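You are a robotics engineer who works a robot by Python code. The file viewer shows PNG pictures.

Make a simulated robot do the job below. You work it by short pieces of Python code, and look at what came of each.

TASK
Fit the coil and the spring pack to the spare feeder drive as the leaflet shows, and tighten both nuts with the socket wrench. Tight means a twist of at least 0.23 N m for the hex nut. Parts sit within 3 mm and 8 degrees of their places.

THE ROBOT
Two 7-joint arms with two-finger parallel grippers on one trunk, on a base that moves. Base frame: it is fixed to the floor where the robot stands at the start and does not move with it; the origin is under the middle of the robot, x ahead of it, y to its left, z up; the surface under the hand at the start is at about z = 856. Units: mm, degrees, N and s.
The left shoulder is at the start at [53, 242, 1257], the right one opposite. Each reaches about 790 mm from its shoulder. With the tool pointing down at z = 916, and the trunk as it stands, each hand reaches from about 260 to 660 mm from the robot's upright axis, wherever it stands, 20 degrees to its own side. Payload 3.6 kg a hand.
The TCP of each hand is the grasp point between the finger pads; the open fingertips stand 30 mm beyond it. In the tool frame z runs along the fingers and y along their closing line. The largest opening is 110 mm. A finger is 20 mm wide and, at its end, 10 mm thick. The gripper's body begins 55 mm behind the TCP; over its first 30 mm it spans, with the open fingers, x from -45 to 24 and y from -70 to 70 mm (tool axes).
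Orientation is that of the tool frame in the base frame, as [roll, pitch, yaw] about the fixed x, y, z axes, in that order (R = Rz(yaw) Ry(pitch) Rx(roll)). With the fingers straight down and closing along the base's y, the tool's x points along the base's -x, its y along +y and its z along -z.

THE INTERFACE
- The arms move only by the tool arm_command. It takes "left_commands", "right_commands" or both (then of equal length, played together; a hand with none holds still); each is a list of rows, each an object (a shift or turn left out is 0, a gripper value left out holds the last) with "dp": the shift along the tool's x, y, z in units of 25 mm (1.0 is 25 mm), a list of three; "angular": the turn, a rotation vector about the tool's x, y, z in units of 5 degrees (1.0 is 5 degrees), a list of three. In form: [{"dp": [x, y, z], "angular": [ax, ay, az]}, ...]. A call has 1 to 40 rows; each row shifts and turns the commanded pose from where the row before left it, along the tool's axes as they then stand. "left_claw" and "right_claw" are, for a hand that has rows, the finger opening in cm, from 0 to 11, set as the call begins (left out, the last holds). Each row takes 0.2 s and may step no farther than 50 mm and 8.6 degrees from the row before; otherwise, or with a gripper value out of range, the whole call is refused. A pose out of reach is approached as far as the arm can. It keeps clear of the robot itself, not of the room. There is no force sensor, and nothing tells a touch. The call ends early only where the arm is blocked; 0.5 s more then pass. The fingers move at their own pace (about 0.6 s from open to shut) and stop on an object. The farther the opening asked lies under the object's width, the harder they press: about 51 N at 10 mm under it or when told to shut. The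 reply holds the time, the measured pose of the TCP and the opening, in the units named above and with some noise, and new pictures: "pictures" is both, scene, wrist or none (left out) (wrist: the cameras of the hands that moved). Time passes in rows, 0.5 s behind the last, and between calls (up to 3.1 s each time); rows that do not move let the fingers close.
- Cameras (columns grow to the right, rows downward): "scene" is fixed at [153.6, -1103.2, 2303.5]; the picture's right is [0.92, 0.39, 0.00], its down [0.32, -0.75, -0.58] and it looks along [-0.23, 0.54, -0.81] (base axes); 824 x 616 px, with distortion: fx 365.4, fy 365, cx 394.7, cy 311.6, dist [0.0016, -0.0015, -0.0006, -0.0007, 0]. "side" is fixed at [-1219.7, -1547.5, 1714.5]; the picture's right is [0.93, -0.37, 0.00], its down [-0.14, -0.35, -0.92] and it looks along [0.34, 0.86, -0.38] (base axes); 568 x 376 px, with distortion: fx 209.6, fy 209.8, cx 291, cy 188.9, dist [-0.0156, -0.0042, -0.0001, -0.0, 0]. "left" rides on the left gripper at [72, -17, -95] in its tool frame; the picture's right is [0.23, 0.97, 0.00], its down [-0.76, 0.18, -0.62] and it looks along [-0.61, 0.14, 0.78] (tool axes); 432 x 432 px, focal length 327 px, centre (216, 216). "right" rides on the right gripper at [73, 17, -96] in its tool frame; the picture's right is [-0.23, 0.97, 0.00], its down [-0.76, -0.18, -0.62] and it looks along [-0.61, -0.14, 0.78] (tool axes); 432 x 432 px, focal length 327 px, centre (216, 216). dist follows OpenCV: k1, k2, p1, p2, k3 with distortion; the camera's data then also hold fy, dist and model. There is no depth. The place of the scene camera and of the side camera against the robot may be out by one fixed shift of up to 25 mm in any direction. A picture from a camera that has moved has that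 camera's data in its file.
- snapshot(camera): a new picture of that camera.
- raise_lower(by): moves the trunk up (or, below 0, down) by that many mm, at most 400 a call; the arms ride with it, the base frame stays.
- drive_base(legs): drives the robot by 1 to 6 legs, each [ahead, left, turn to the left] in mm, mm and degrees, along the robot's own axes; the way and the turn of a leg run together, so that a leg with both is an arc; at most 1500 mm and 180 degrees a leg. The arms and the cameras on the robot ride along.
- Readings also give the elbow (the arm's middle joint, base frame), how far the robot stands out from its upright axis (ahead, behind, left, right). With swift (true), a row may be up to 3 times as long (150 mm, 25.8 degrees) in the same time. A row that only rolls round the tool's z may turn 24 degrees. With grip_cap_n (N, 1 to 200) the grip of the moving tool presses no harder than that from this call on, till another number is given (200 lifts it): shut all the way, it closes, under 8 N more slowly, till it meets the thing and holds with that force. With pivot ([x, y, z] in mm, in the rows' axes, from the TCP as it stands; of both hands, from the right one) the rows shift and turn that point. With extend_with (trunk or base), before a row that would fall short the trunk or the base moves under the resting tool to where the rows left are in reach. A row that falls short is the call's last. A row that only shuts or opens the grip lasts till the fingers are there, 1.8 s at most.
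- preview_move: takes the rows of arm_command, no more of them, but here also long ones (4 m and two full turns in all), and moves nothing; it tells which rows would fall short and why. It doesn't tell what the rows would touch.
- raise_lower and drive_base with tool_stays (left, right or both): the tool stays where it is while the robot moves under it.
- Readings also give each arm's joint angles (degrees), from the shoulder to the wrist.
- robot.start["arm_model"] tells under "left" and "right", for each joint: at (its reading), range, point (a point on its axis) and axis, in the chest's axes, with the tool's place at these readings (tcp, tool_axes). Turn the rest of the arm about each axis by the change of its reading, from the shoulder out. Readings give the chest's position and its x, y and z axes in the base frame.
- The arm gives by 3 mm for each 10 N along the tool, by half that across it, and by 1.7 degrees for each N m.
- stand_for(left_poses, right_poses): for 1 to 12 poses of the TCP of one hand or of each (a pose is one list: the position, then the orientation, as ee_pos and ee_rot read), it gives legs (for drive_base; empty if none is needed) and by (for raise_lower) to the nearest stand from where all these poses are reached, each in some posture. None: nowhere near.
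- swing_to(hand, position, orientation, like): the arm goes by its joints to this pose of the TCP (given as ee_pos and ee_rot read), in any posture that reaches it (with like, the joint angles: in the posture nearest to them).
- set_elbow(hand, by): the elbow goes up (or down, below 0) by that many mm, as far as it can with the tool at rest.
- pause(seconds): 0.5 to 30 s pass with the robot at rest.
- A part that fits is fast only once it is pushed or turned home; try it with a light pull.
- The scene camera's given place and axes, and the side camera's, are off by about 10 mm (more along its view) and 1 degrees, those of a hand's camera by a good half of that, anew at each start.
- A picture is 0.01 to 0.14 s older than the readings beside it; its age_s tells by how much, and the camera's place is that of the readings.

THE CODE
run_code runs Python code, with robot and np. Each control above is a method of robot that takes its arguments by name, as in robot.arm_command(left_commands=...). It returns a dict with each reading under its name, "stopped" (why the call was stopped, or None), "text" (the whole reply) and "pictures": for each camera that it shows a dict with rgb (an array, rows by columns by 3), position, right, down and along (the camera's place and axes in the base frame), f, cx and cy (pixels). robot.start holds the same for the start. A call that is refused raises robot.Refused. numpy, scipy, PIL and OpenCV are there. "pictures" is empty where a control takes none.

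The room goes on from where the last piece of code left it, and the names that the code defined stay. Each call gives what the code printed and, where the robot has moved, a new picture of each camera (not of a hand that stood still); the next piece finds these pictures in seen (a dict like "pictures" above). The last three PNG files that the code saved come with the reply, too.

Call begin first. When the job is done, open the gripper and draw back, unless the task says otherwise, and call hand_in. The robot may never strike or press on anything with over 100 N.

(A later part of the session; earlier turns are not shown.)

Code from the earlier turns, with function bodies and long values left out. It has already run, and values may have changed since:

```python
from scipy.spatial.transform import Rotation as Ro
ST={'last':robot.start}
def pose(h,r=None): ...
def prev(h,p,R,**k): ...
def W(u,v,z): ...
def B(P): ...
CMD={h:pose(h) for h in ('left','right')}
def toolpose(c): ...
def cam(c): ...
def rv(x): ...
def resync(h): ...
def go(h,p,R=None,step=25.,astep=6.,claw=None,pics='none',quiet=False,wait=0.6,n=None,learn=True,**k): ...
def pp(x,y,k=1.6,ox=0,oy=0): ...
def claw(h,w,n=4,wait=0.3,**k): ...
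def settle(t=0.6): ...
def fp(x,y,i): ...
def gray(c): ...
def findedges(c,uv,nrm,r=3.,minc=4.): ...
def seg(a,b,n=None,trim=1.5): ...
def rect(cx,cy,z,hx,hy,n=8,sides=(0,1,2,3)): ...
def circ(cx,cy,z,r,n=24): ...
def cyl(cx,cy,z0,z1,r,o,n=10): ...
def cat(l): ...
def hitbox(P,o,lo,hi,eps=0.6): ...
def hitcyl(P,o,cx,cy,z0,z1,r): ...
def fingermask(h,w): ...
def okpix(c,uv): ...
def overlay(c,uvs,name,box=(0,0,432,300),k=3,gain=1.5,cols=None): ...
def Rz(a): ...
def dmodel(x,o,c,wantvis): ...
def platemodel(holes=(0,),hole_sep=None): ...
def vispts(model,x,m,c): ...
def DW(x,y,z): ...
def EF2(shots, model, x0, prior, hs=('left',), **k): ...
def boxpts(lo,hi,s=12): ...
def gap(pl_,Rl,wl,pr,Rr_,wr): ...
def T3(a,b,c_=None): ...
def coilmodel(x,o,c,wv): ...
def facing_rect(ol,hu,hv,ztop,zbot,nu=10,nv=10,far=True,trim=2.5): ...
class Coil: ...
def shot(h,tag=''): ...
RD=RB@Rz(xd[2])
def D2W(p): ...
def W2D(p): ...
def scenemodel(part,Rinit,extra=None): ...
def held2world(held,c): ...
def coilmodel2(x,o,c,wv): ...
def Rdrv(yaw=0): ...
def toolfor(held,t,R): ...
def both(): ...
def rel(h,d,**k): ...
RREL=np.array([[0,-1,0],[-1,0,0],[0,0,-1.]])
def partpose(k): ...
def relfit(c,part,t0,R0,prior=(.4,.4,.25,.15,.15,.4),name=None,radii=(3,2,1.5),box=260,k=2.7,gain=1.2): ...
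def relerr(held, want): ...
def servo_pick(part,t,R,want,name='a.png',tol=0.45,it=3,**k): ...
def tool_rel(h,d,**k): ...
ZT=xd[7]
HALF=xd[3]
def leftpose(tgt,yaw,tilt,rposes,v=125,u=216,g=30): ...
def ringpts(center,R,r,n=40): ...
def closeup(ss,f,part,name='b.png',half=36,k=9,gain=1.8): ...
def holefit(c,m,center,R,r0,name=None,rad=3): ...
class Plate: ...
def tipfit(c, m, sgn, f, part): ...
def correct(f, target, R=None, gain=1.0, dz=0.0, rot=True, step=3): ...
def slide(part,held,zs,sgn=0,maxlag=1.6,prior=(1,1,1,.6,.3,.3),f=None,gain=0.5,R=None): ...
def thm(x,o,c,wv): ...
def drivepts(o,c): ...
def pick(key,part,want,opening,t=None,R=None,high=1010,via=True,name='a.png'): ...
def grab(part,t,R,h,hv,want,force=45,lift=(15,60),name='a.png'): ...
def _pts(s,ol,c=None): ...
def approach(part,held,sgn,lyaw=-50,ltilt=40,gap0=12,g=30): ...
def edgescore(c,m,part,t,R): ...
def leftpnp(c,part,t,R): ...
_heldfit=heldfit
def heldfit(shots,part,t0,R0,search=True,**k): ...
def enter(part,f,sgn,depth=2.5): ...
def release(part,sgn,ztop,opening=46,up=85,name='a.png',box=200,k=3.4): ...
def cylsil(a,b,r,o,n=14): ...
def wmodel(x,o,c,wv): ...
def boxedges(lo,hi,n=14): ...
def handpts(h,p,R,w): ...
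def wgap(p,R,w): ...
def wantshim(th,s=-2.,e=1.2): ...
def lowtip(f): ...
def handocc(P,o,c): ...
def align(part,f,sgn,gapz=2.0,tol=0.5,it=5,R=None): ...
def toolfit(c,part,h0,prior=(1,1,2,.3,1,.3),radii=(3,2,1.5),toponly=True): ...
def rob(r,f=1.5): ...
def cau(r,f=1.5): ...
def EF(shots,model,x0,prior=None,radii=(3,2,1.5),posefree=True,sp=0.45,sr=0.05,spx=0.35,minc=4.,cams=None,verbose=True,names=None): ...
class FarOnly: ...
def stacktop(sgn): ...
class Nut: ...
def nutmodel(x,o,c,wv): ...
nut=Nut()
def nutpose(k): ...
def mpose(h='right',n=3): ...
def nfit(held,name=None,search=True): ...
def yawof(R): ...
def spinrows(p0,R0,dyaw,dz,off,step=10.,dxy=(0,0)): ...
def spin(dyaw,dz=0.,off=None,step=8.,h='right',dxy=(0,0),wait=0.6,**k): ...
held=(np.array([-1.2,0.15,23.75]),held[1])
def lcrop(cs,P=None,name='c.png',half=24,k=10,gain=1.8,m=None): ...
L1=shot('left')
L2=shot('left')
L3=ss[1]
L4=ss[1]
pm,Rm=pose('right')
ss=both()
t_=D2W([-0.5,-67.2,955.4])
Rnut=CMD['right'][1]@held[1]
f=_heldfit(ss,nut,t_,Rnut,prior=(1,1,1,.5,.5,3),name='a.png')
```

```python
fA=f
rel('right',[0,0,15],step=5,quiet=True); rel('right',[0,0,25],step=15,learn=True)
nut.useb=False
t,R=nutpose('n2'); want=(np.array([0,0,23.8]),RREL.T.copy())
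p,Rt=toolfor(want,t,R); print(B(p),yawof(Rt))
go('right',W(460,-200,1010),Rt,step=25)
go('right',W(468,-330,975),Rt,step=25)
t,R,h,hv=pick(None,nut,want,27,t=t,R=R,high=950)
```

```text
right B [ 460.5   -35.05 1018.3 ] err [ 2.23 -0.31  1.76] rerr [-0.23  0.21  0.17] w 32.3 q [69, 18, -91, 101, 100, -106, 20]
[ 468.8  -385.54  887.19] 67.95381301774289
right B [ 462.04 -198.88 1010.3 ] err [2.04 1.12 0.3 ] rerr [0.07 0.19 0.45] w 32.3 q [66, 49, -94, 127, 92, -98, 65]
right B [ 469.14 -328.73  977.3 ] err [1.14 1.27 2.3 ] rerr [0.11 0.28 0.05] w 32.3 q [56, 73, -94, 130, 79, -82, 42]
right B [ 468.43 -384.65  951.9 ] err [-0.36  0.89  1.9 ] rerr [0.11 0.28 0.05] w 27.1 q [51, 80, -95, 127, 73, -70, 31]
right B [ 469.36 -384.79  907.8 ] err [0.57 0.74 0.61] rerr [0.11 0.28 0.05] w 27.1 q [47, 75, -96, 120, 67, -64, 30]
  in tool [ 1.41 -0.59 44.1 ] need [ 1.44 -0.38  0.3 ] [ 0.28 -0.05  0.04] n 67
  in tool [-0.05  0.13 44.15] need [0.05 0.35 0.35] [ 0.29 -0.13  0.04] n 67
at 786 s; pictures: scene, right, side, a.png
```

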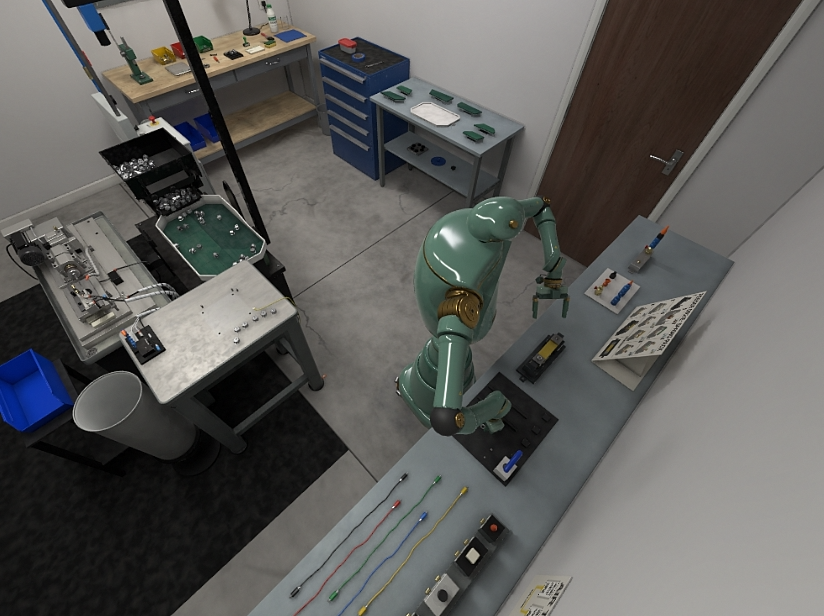

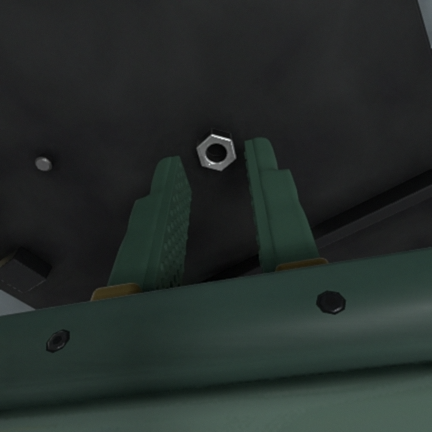

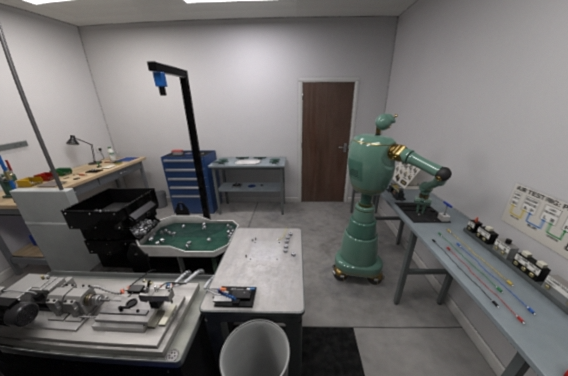

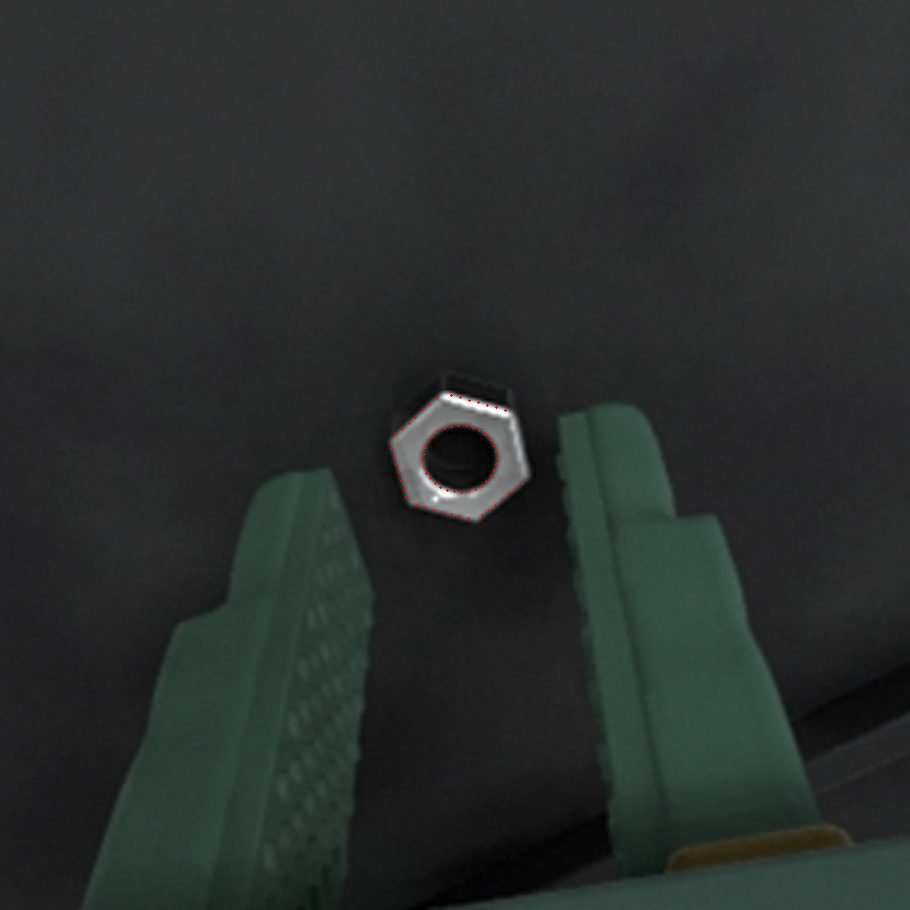

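```python
held=grab(nut,t,R,h,hv,want,force=35)
```

```text
down [-0.46  0.2  24.18] need(bench) [-0.12  0.53 -0.38] [ 0.26 -0.04  0.02]
right width 15.6 None
  shut [-0.49  0.31 23.82] (array([-0.4 ,  0.43,  0.02]), array([ 0.29, -0.22,  0.45]))
right B [ 469.02 -385.27  962.7 ] err [0.6  1.62 1.  ] rerr [0.05 0.38 0.08] w 15.6 q [50, 82, -93, 128, 75, -72, 31]
  lifted [-0.41  0.35 23.75] (array([-0.26,  0.44, -0.04]), array([ 0.2 , -0.36,  0.52]))
at 794 s; pictures: scene, right, side, a.png
```

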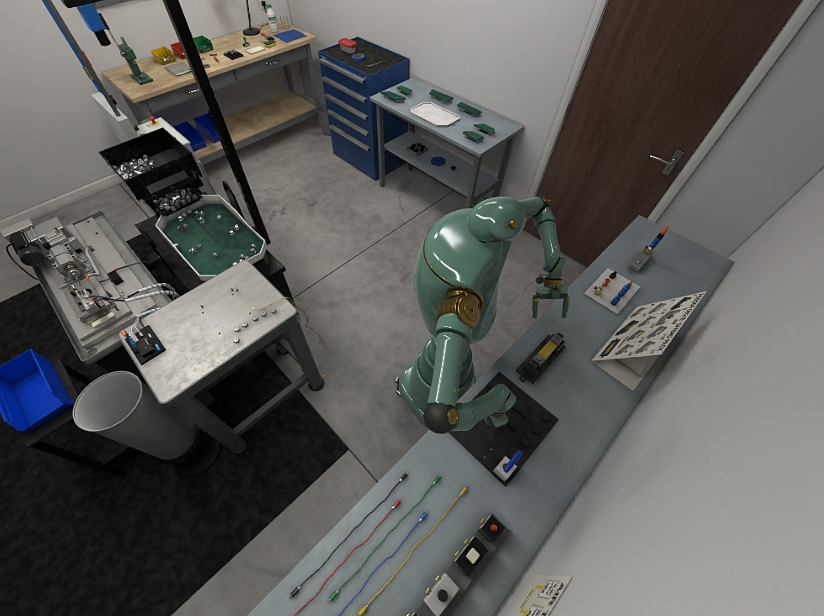

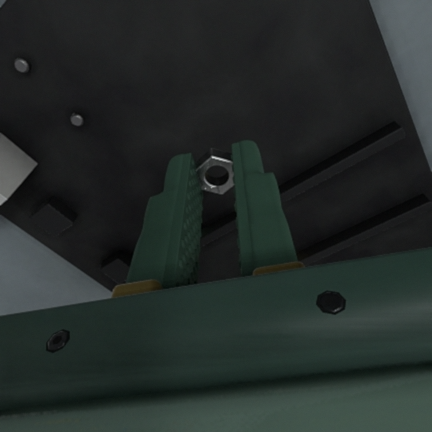

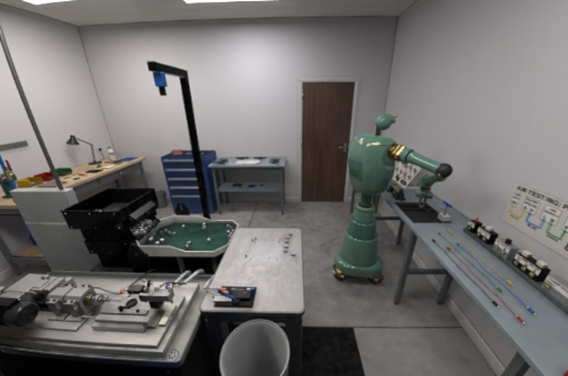

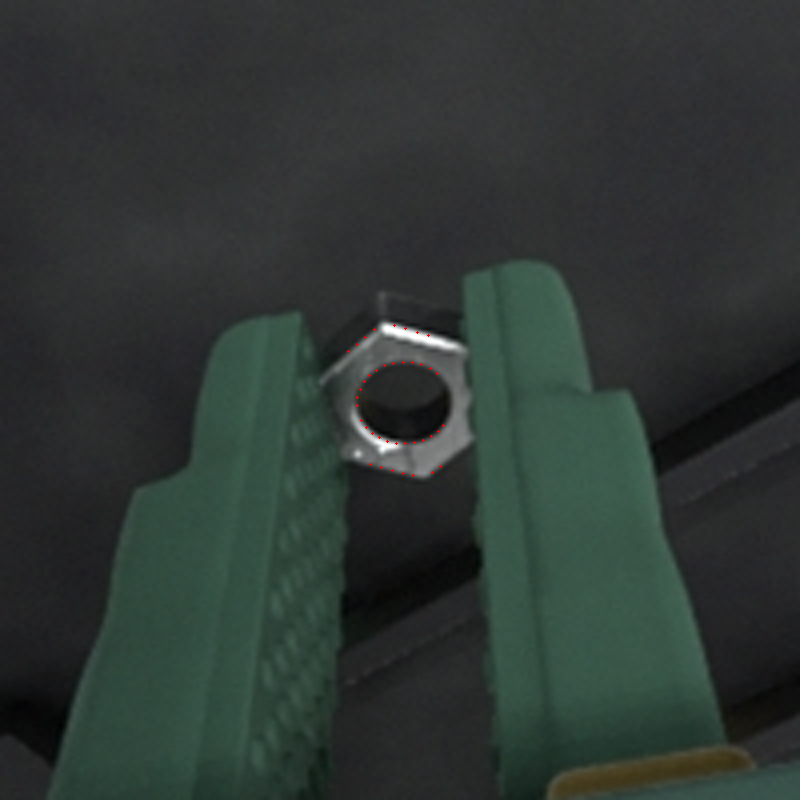

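```python
nut.useb=True
Rn=RD@Rz(32)
pB,RtB=toolfor(held,D2W([0,HALF,ZT+8+10]),Rn); print(B(pB),yawof(RtB))
rposes=[(pB+[0,0,dz],Rz(a)@RtB) for a in range(0,360,15) for dz in (-18,0,30)]
for yaw,tilt in [(-42,40),(-50,45),(-60,45),(-60,50),(-50,50)]:
    for v in (125,150):
        pl2,Rl2,dist,gp=leftpose(D2W([0,HALF,950]),yaw,tilt,rposes,g=32,v=v)
        print(yaw,tilt,v,B(pl2),dist,round(gp,1))
pl2,Rl2,dist,gp=leftpose(D2W([0,HALF,950]),-50,45,rposes,g=32,v=140)
r=prev('left',pl2,Rl2)
```

```text
[457.2  101.87 996.51] 122.9561003489612
-42 40 125 [ 329.93  199.91 1076.51] 330 33.7
-42 40 150 [ 341.91  186.7  1043.38] 300 35.0
-50 45 125 [ 357.89  205.16 1050.63] 300 35.9
-50 45 150 [ 356.81  201.11 1027.48] 290 38.6
-60 45 125 [ 377.33  220.75 1050.63] 300 33.3
-60 45 150 [ 375.56  216.95 1027.48] 290 38.6
-60 50 125 [ 384.25  212.31 1031.8 ] 280 36.4
-60 50 150 [ 378.19  214.48 1012.64] 280 41.4
-50 50 125 [ 366.17  198.05 1031.8 ] 280 36.3
-50 50 150 [ 359.82  199.14 1012.64] 280 41.4
every row is in reach
at 794 s; pictures: scene, side
```

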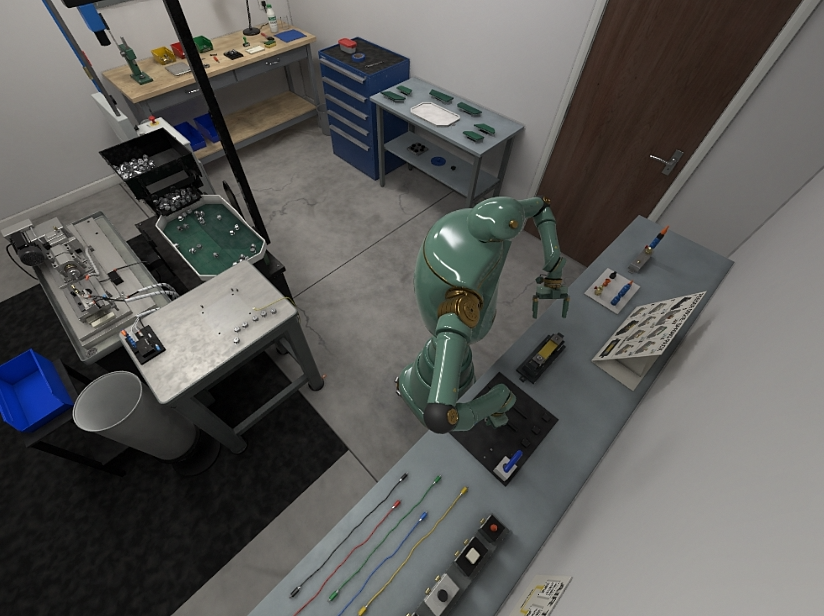

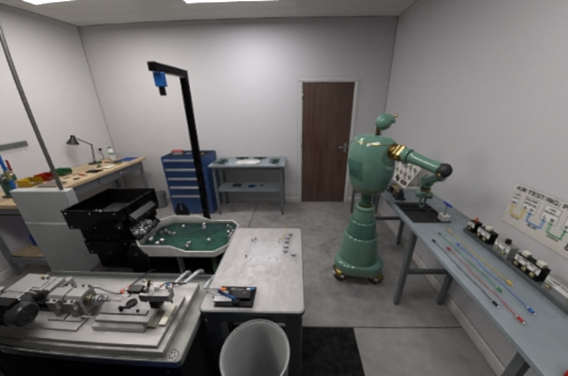

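```python
go('left',pl2,Rl2,step=20)
go('right',W(462,-220,1010),RtB,step=25,wait=0,quiet=True)
go('right',pB+[0,0,22],RtB,step=25)
go('right',pB,RtB,step=10)
ss,f=nfit(held,name='a.png'); print('held',f['held'][0])
closeup(ss,f,nut)
```

```text
left B [ 358.14  199.71 1038.3 ] err [-1.65 -0.54  2.95] rerr [-0.12 -0.01  0.03] w 109.9 q [52, 72, -81, 116, 110, -38, -40]
right B [ 456.5   102.85 1018.1 ] err [-0.69  0.98 -0.41] rerr [-0.03 -0.02 -0.26] w 15.6 q [71, -8, -90, 65, 101, -102, 6]
right B [456.84 104.62 996.8 ] err [-0.36  2.75  0.29] rerr [-0.12 -0.08 -0.26] w 15.6 q [69, -9, -90, 62, 98, -99, 3]
   start [7.3, -0.5, 1.5] part [ -1.12  69.96 972.88] rot [ 0.09  0.28 32.03] n [79, 265] dv [[-0.3, 0.6, -0.3], [0.1, -0.1, -0.3]]
held [-0.18  0.4  23.28]
at 804 s; pictures: scene, right, left, side, a.png, b.png
```

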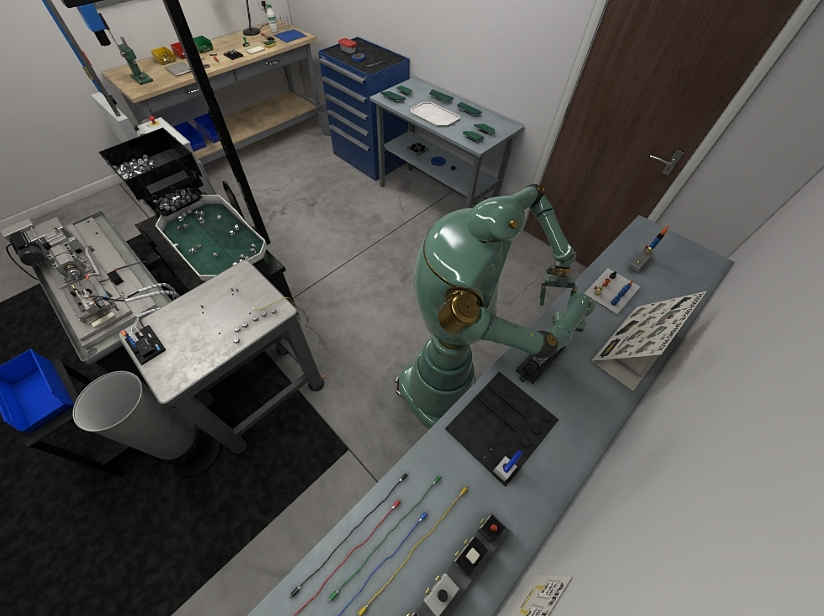

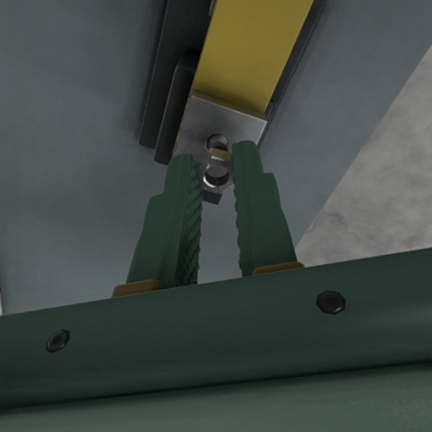

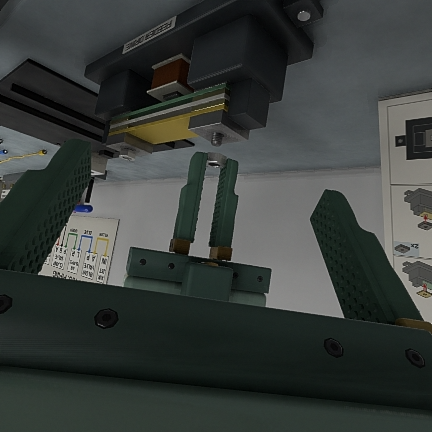

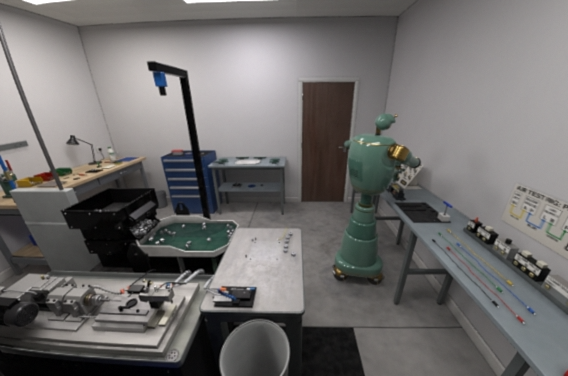

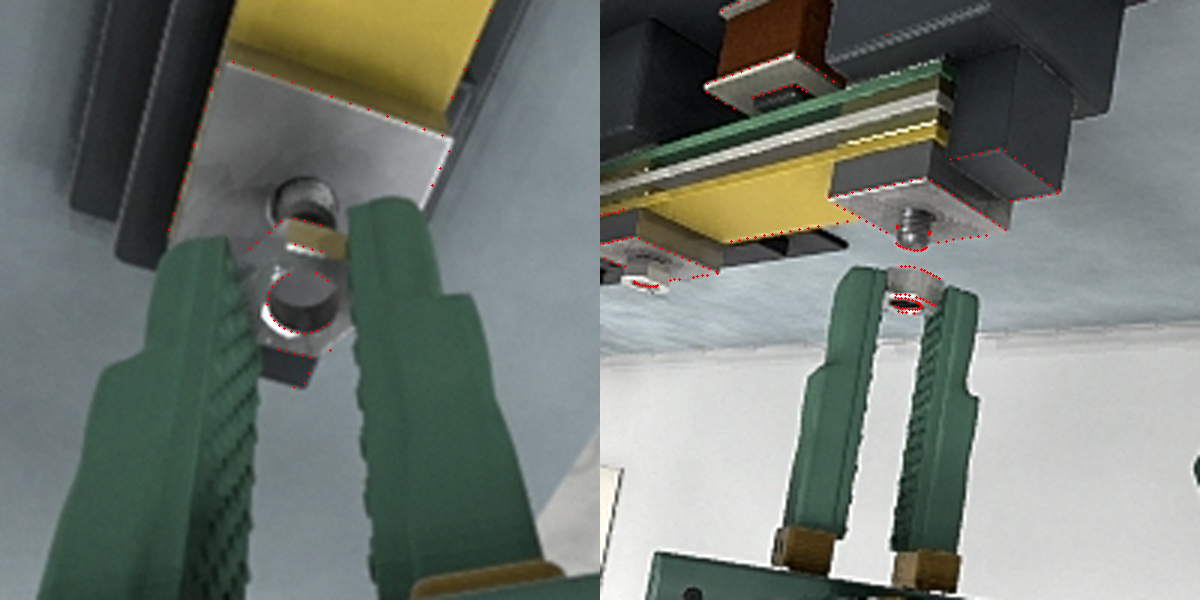

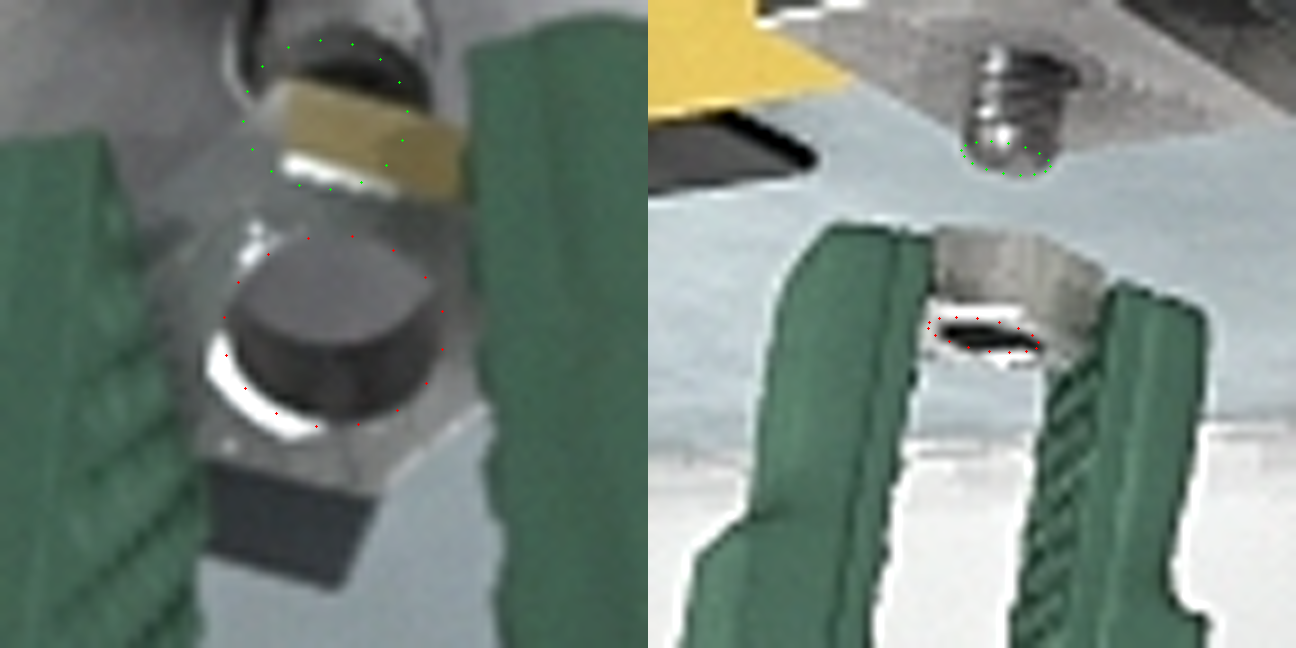

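```python
ss,f=align(nut,f,1,R=Rn,gapz=2.0,tol=0.45,it=6)
held=f['held']
print(ST['last']['right_joint angles'])
```

```text
start [6.8, -1.5, 0.5] part [ -0.15  68.01 964.8 ] rot [ 0.07  0.28 32.03] n [83, 256] dv [[-0.8, 0.5, 0.2], [0.2, -0.1, -0.3]]
   off [-0.15  0.13  2.04] held [-0.52  0.34 23.85]
[67.9, -9.0, -90.7, 61.2, 97.4, -98.5, 2.3]
at 805 s; pictures: scene, right, side, b.png
```

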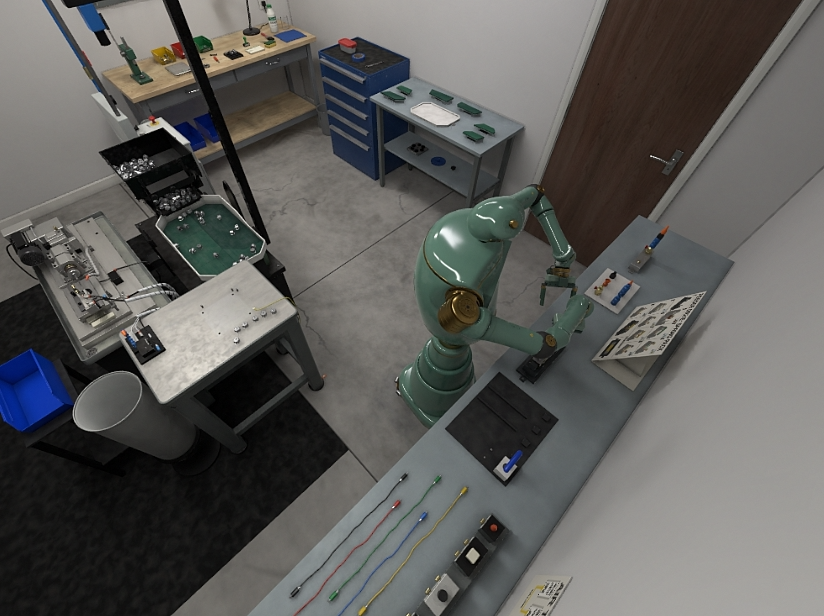

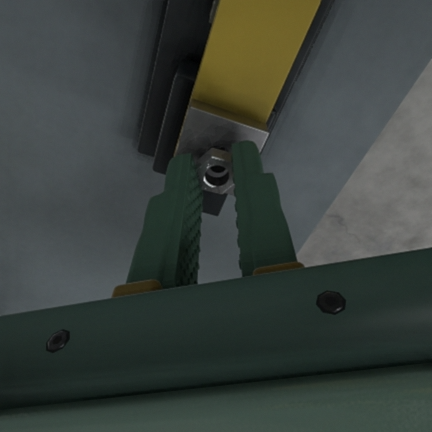

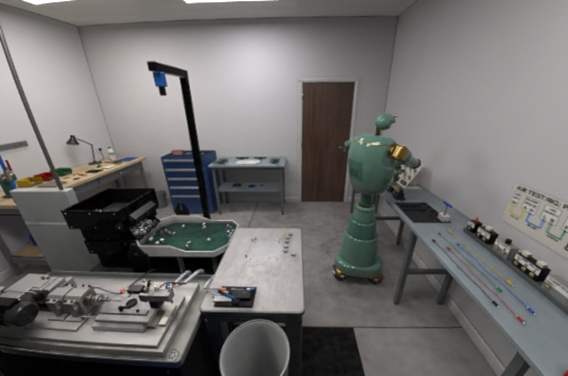

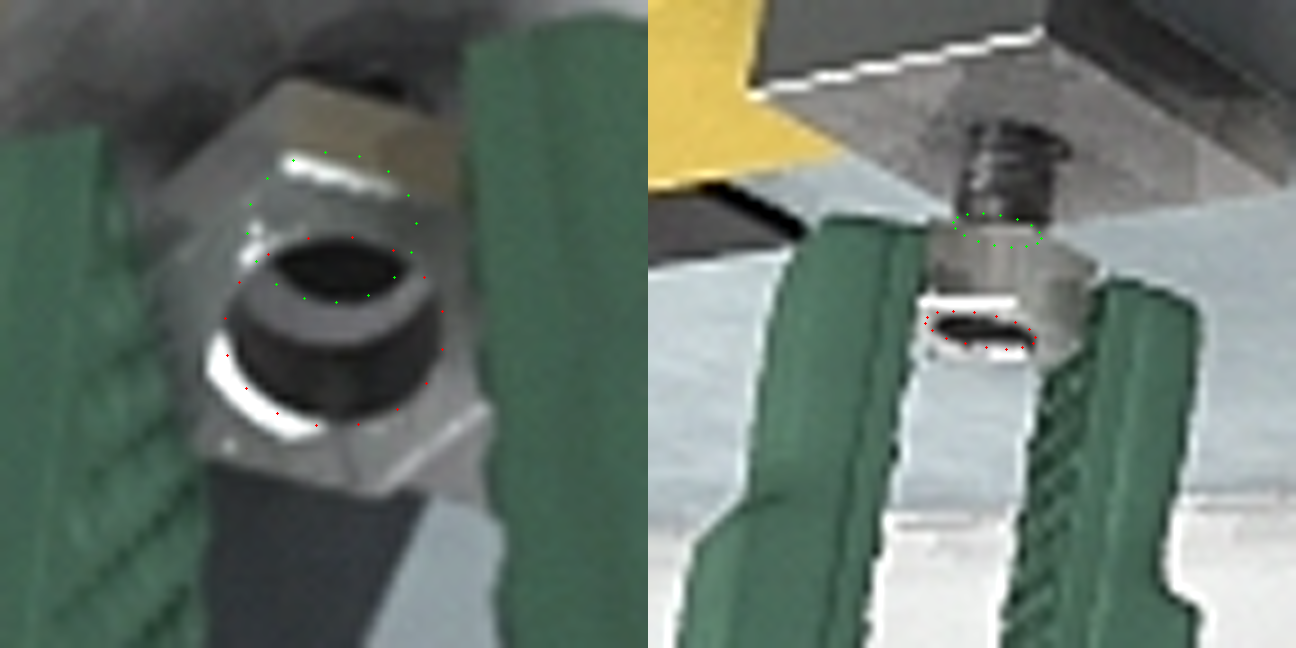

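```python
print('cmd',W2D(CMD['right'][0]),'meas',W2D(pose('right')[0]))
for dz in (2,1.5,1.2,1.2,1.2):
    rel('right',[0,0,-dz],quiet=True)
    pm,Rm=pose('right'); ss,f=nfit(held)
    print('>>> cmd',W2D(CMD['right'][0]),'meas',W2D(pm),'nut bottom',round(W2D(f['t'])[2]-8,2),'held',f['held'][0])
closeup(ss,f,nut)
```

```text
cmd [  1.47  66.1  988.42] meas [  1.74  66.86 988.4 ]
   start [7.4, -1.0, 0.0] part [  0.21  67.59 962.45] rot [ 0.27  0.8  32.2 ] n [71, 233] dv [[-0.5, 0.2, 0.5], [0.3, 0.1, -0.3]]
>>> cmd [  1.47  66.1  986.42] meas [  1.5   66.66 987.5 ] nut bottom 954.45 held [-1.01  0.16 24.74]
   start [6.9, -1.0, 1.0] part [  0.09  68.14 961.66] rot [ 0.52  0.57 32.05] n [72, 221] dv [[-0.6, 0.4, 0.3], [0.2, -0.1, -0.3]]
>>> cmd [  1.47  66.1  984.92] meas [  1.42  67.38 985.7 ] nut bottom 953.66 held [-0.62  0.26 23.99]
   start [7.2, -0.5, 1.0] part [ -0.14  68.02 960.22] rot [ 0.14  0.34 32.02] n [66, 219] dv [[-0.5, -0.1, 0.2], [0.2, 0.1, -0.2]]
>>> cmd [  1.47  66.1  983.72] meas [  1.29  68.73 984.3 ] nut bottom 952.22 held [-0.75  0.28 24.23]
   start [8.1, 0.0, 1.0] part [ -0.86  68.22 958.84] rot [ 0.16  0.2  31.99] n [85, 217] dv [[-0.6, 0.4, 0.6], [0.2, -0.1, -0.3]]
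>>> cmd [  1.47  66.1  982.52] meas [  1.04  67.76 982.  ] nut bottom 950.84 held [-0.62  0.3  24.14]
   start [7.3, 0.0, 1.0] part [ -0.87  68.25 958.79] rot [ 0.26  0.26 32.  ] n [85, 219] dv [[-0.7, 0.4, 0.6], [0.2, -0.1, -0.3]]
>>> cmd [  1.47  66.1  981.32] meas [  1.04  67.76 982.  ] nut bottom 950.79 held [-0.65  0.28 24.2 ]
at 811 s; pictures: scene, right, side, b.png
```

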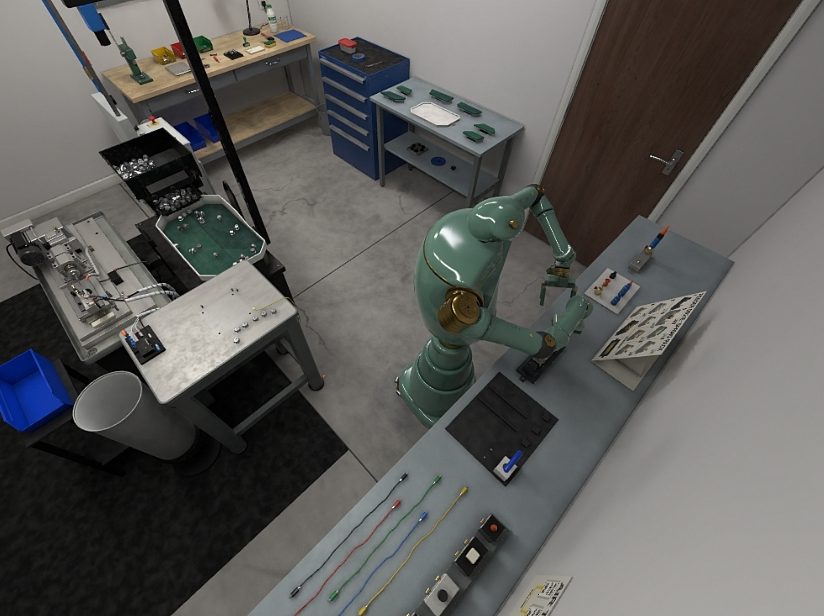

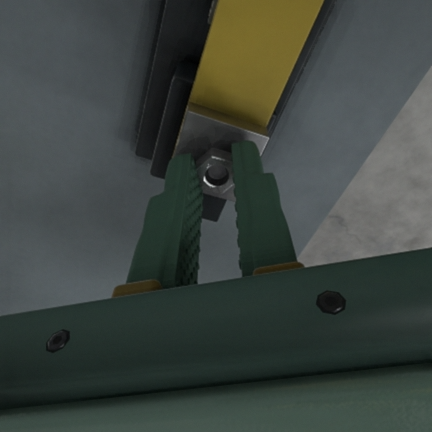

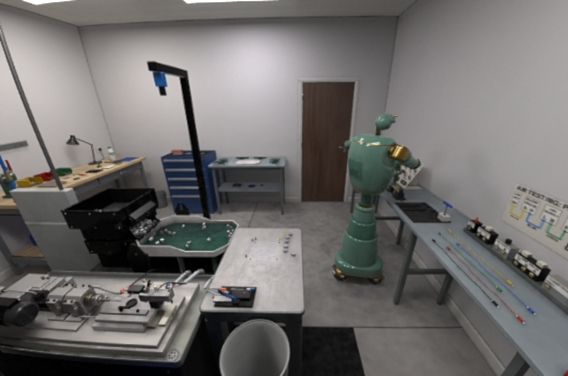

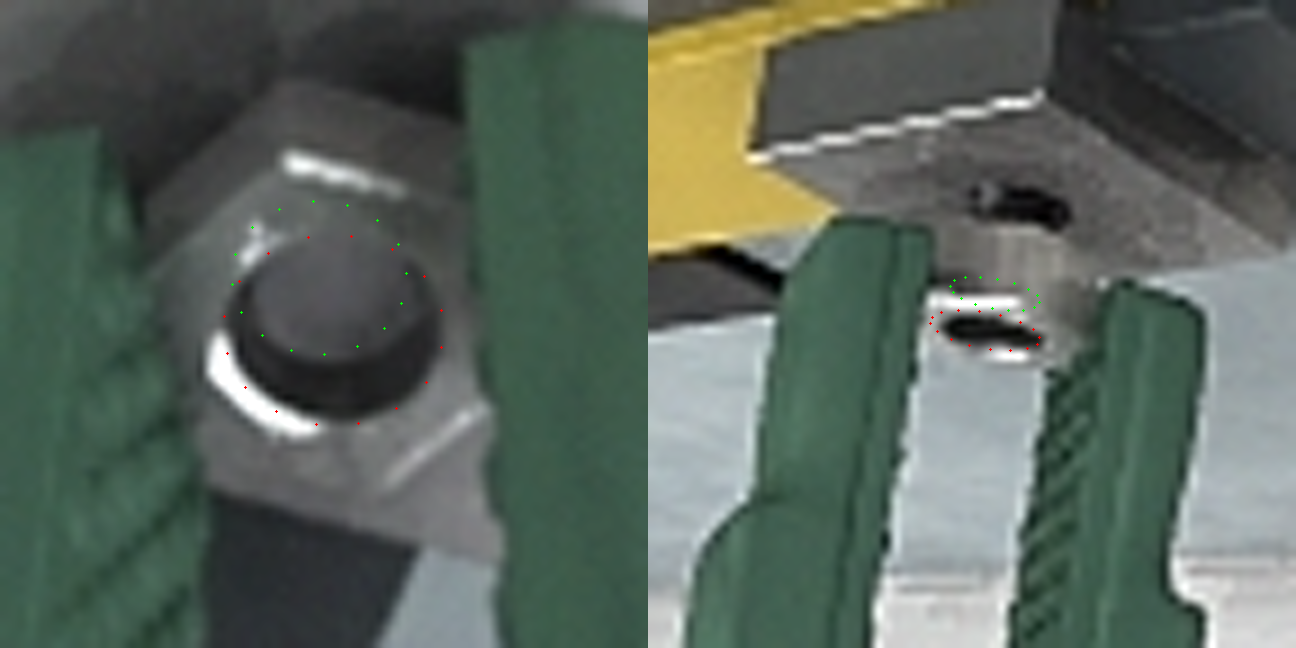

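```python
held=(np.array([-0.6,0.3,24.0]),held[1]); LM=f['cams'][1]; PB=D2W([0,HALF,954]); L0=ss[1]
rows,_,_=spinrows(*CMD['right'],158,0,held[0],8.); print(robot.preview_move(right_commands=rows)['text'])
rows,_,_=spinrows(*CMD['right'],-150,-1,held[0],8.); print(robot.preview_move(right_commands=rows)['text'])
rel('right',[-0.3,0.5,0.5],quiet=True)
for i in range(2):
    spin(79)
    if not ST['ok']: break
if ST['ok']:
    rel('right',[0,0,-1.3],quiet=True)
    for i in range(2):
        spin(-79,dz=-79/240.)
        if not ST['ok']: break
ss,f=nfit(held,name='a.png'); print('nut bottom',W2D(f['t'])[2]-8,'held',f['held'][0])
lcrop([L0,ss[1]],P=PB)
```

```text
every row is in reach
every row is in reach
yaw cmd -158.1 axis cmd [  0.73  66.76 957.81] meas [ -0.53  68.27 958.  ] rerr [-0.14 -0.06 -0.4 ] w 18.2 q [65, -9, -88, 61, 94, -100, -76]
yaw cmd -79.1 axis cmd [  0.73  66.76 957.81] meas [ -0.38  68.02 957.89] rerr [0.02 0.27 0.4 ] w 18.2 q [64, -9, -86, 61, 93, -100, -157]
yaw cmd -158.1 axis cmd [  0.73  66.76 956.18] meas [  0.3   67.68 957.8 ] rerr [-0.03  0.34  0.4 ] w 18.2 q [66, -9, -88, 61, 94, -99, -78]
yaw cmd 122.9 axis cmd [  0.73  66.76 955.85] meas [  0.13  68.39 957.5 ] rerr [ 0.26 -0.12  0.4 ] w 18.2 q [66, -9, -89, 61, 95, -99, 2]
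   start [7.2, 0.0, 0.5] part [ -0.29  68.21 958.06] rot [ 0.59  0.75 32.9 ] n [70, 232] dv [[-0.6, 0.1, -0.2], [0.2, -0.1, -0.3]]
nut bottom 950.0567717671776 held [ 0.26  0.31 23.74]
at 826 s; pictures: scene, side, a.png, c.png
```

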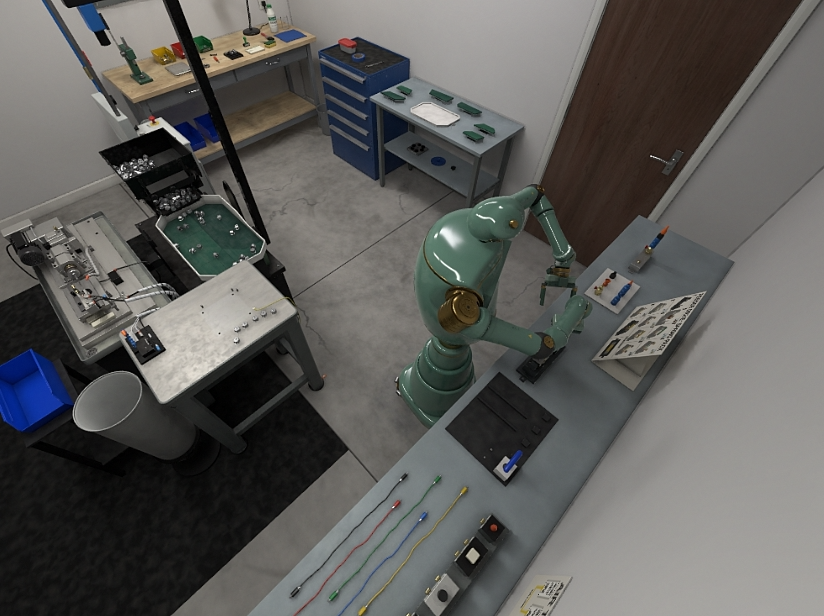

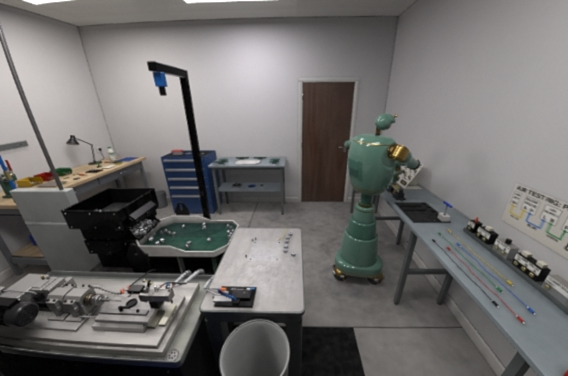

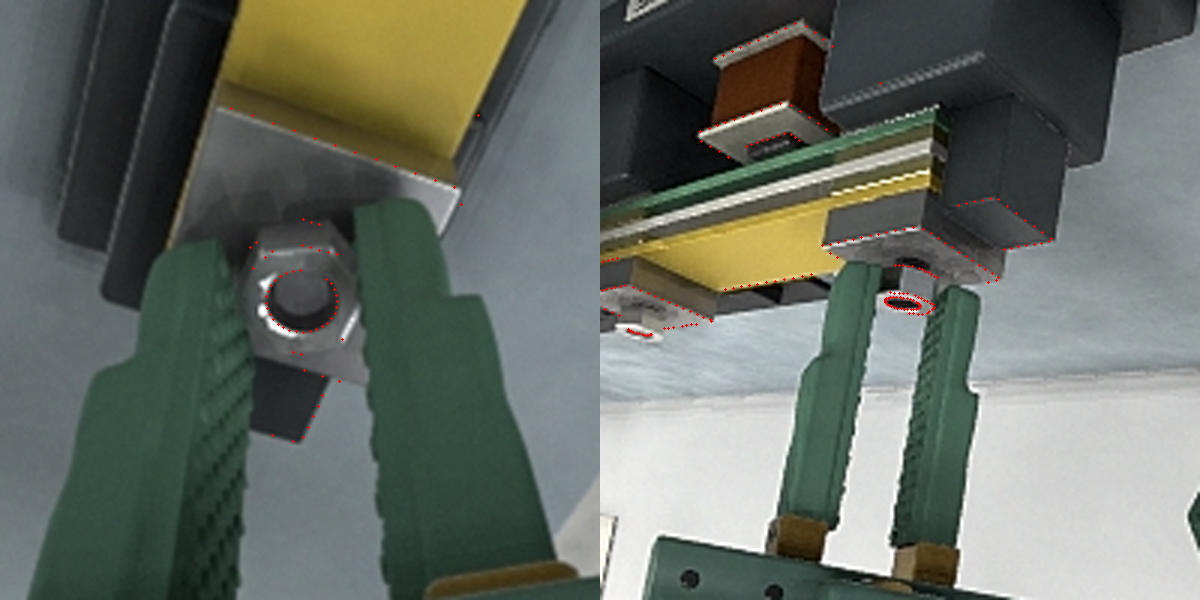

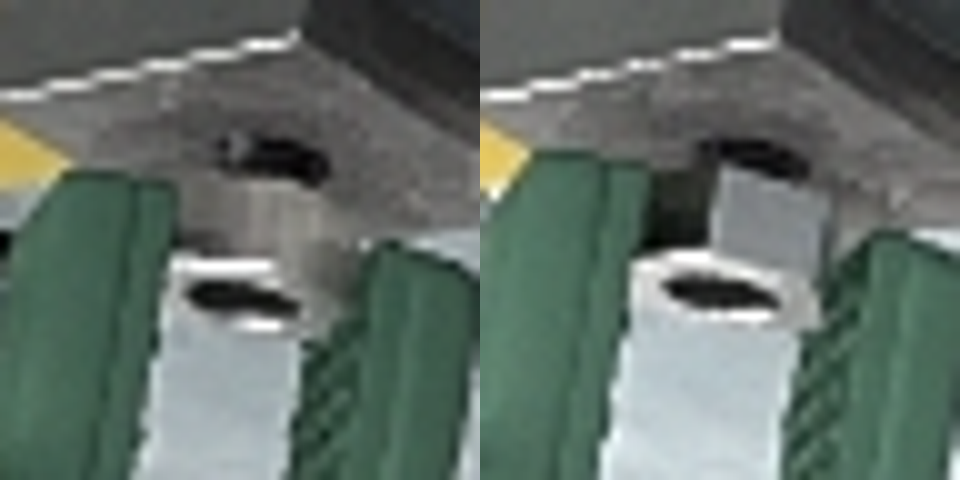

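```python
L1=ss[1]
claw('right',32,n=4,grip_cap_n=200)
ss=both()
def nutscan(ss,sgn,ztop,name='a.png',xy=(-0.6,0.4)):
    t_=D2W([xy[0],sgn*HALF+xy[1],ztop]); best=[]
    m=cam(ss[0])
    ff=_heldfit(ss,nut,t_,RD,prior=(1,1,1,.3,.3,.1),name=None)
    for a in range(0,60,3):
        best.append((edgescore(ss[0],ff['cams'][0],nut,ff['t'],RD@Rz(a)),a))
    print([(int(a),round(float(s),1)) for s,a in best]); a=max(best)[1]
    return _heldfit(ss,nut,ff['t'],RD@Rz(a),prior=(1,1,1,.5,.5,3),name=name)
f=nutscan(ss,1,958.1); print(f['held'][0])
lcrop([L0,L1,ss[1]],P=PB)
```

```text
right width 32.3 None
part [ -0.73  68.17 958.14] rot [ 0.39  0.22 -0.04] n [116, 236] dv [[-1.2, -0.0, 0.3], [0.4, -0.3, -0.5]]
[(0, 6.5), (3, 6.4), (6, 6.1), (9, 5.6), (12, 5.5), (15, 5.4), (18, 5.2), (21, 5.3), (24, 5.3), (27, 5.0), (30, 5.3), (33, 5.1), (36, 5.1), (39, 5.2), (42, 5.4), (45, 5.7), (48, 6.3), (51, 6.5), (54, 6.6), (57, 6.6)]
part [ -0.72  68.28 958.12] rot [ 0.73 -0.42 55.66] n [127, 241] dv [[-1.1, -0.3, 0.7], [0.4, -0.3, -0.5]]
[-2.26 -0.02 23.33]
at 827 s; pictures: scene, right, side, a.png, c.png
```

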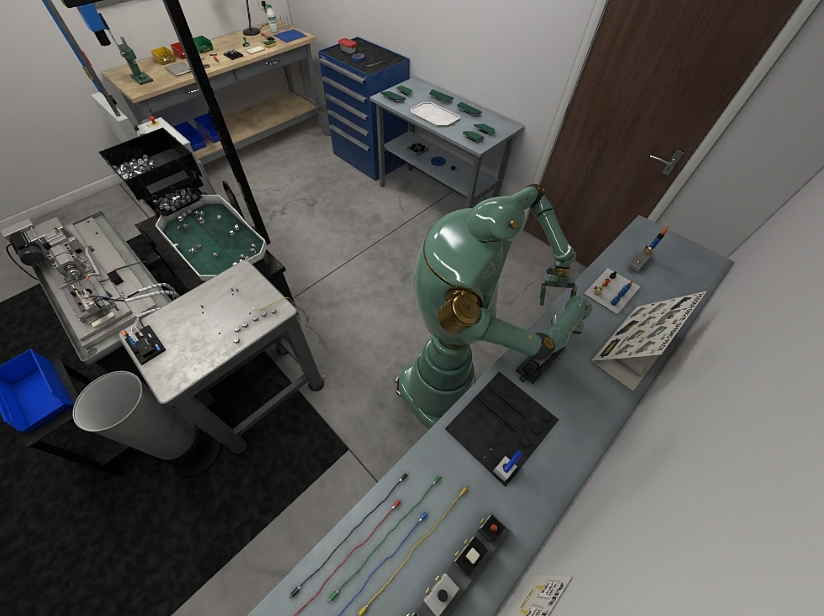

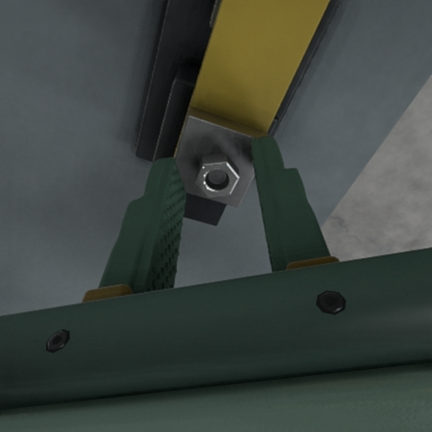

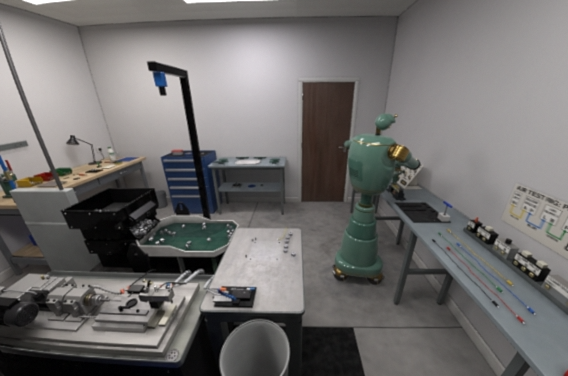

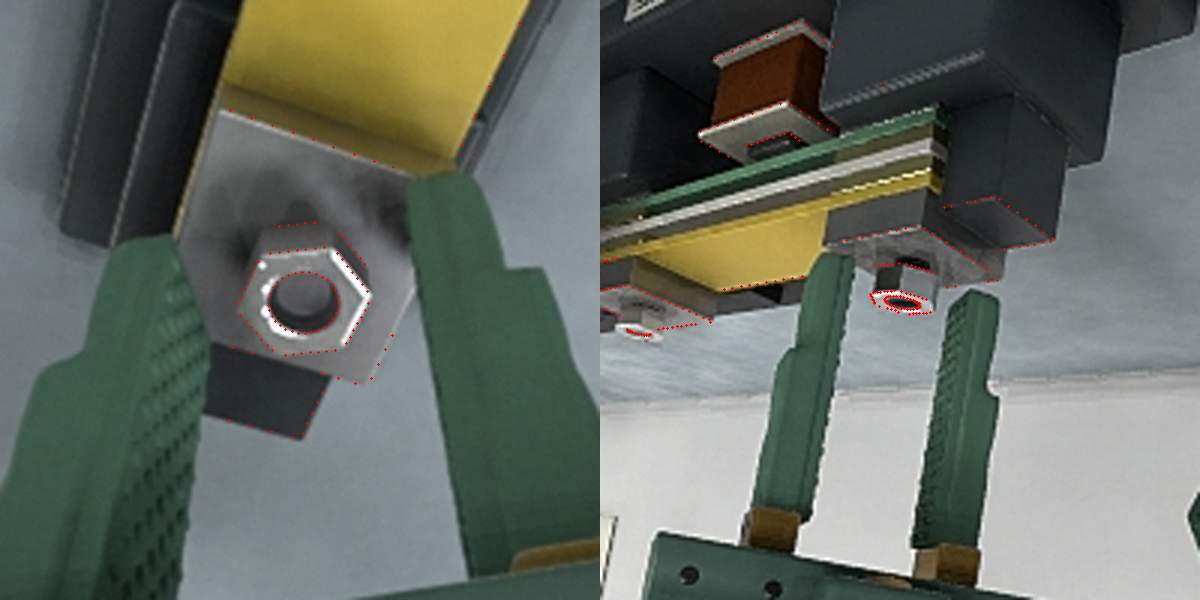

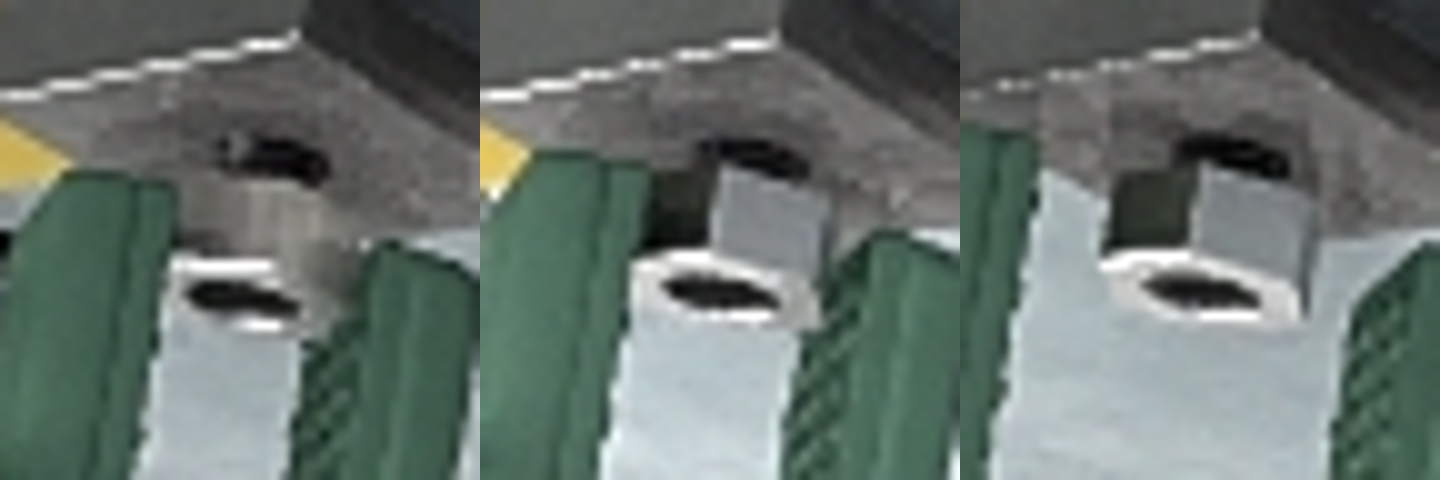

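```python
L2=ss[1]
spin(143.7,dz=0.3,step=12,dxy=(-0.4,0.6))
ss=both(); Rnut=CMD['right'][1]@held[1]
f=_heldfit(ss,nut,D2W([-0.7,68.2,958.1]),Rnut,prior=(1,1,1,.5,.5,3),name='a.png'); print(f['held'][0], np.degrees(Ro.from_matrix(f['held'][1]@held[1].T).as_rotvec()))
```

```text
yaw cmd -93.4 axis cmd [  0.33  67.36 956.15] meas [  0.97  66.94 956.6 ] rerr [-0.18  0.16 -0.  ] w 32.3 q [64, -9, -86, 61, 92, -101, -142]
part [ -0.14  68.16 957.96] rot [  0.51  -0.39 176.46] n [113, 196] dv [[-0.3, 1.5, 2.5], [0.7, 0.1, -0.4]]
[-0.4   0.1  25.81] [ 0.2   0.57 -0.52]
at 831 s; pictures: scene, right, side, a.png
```

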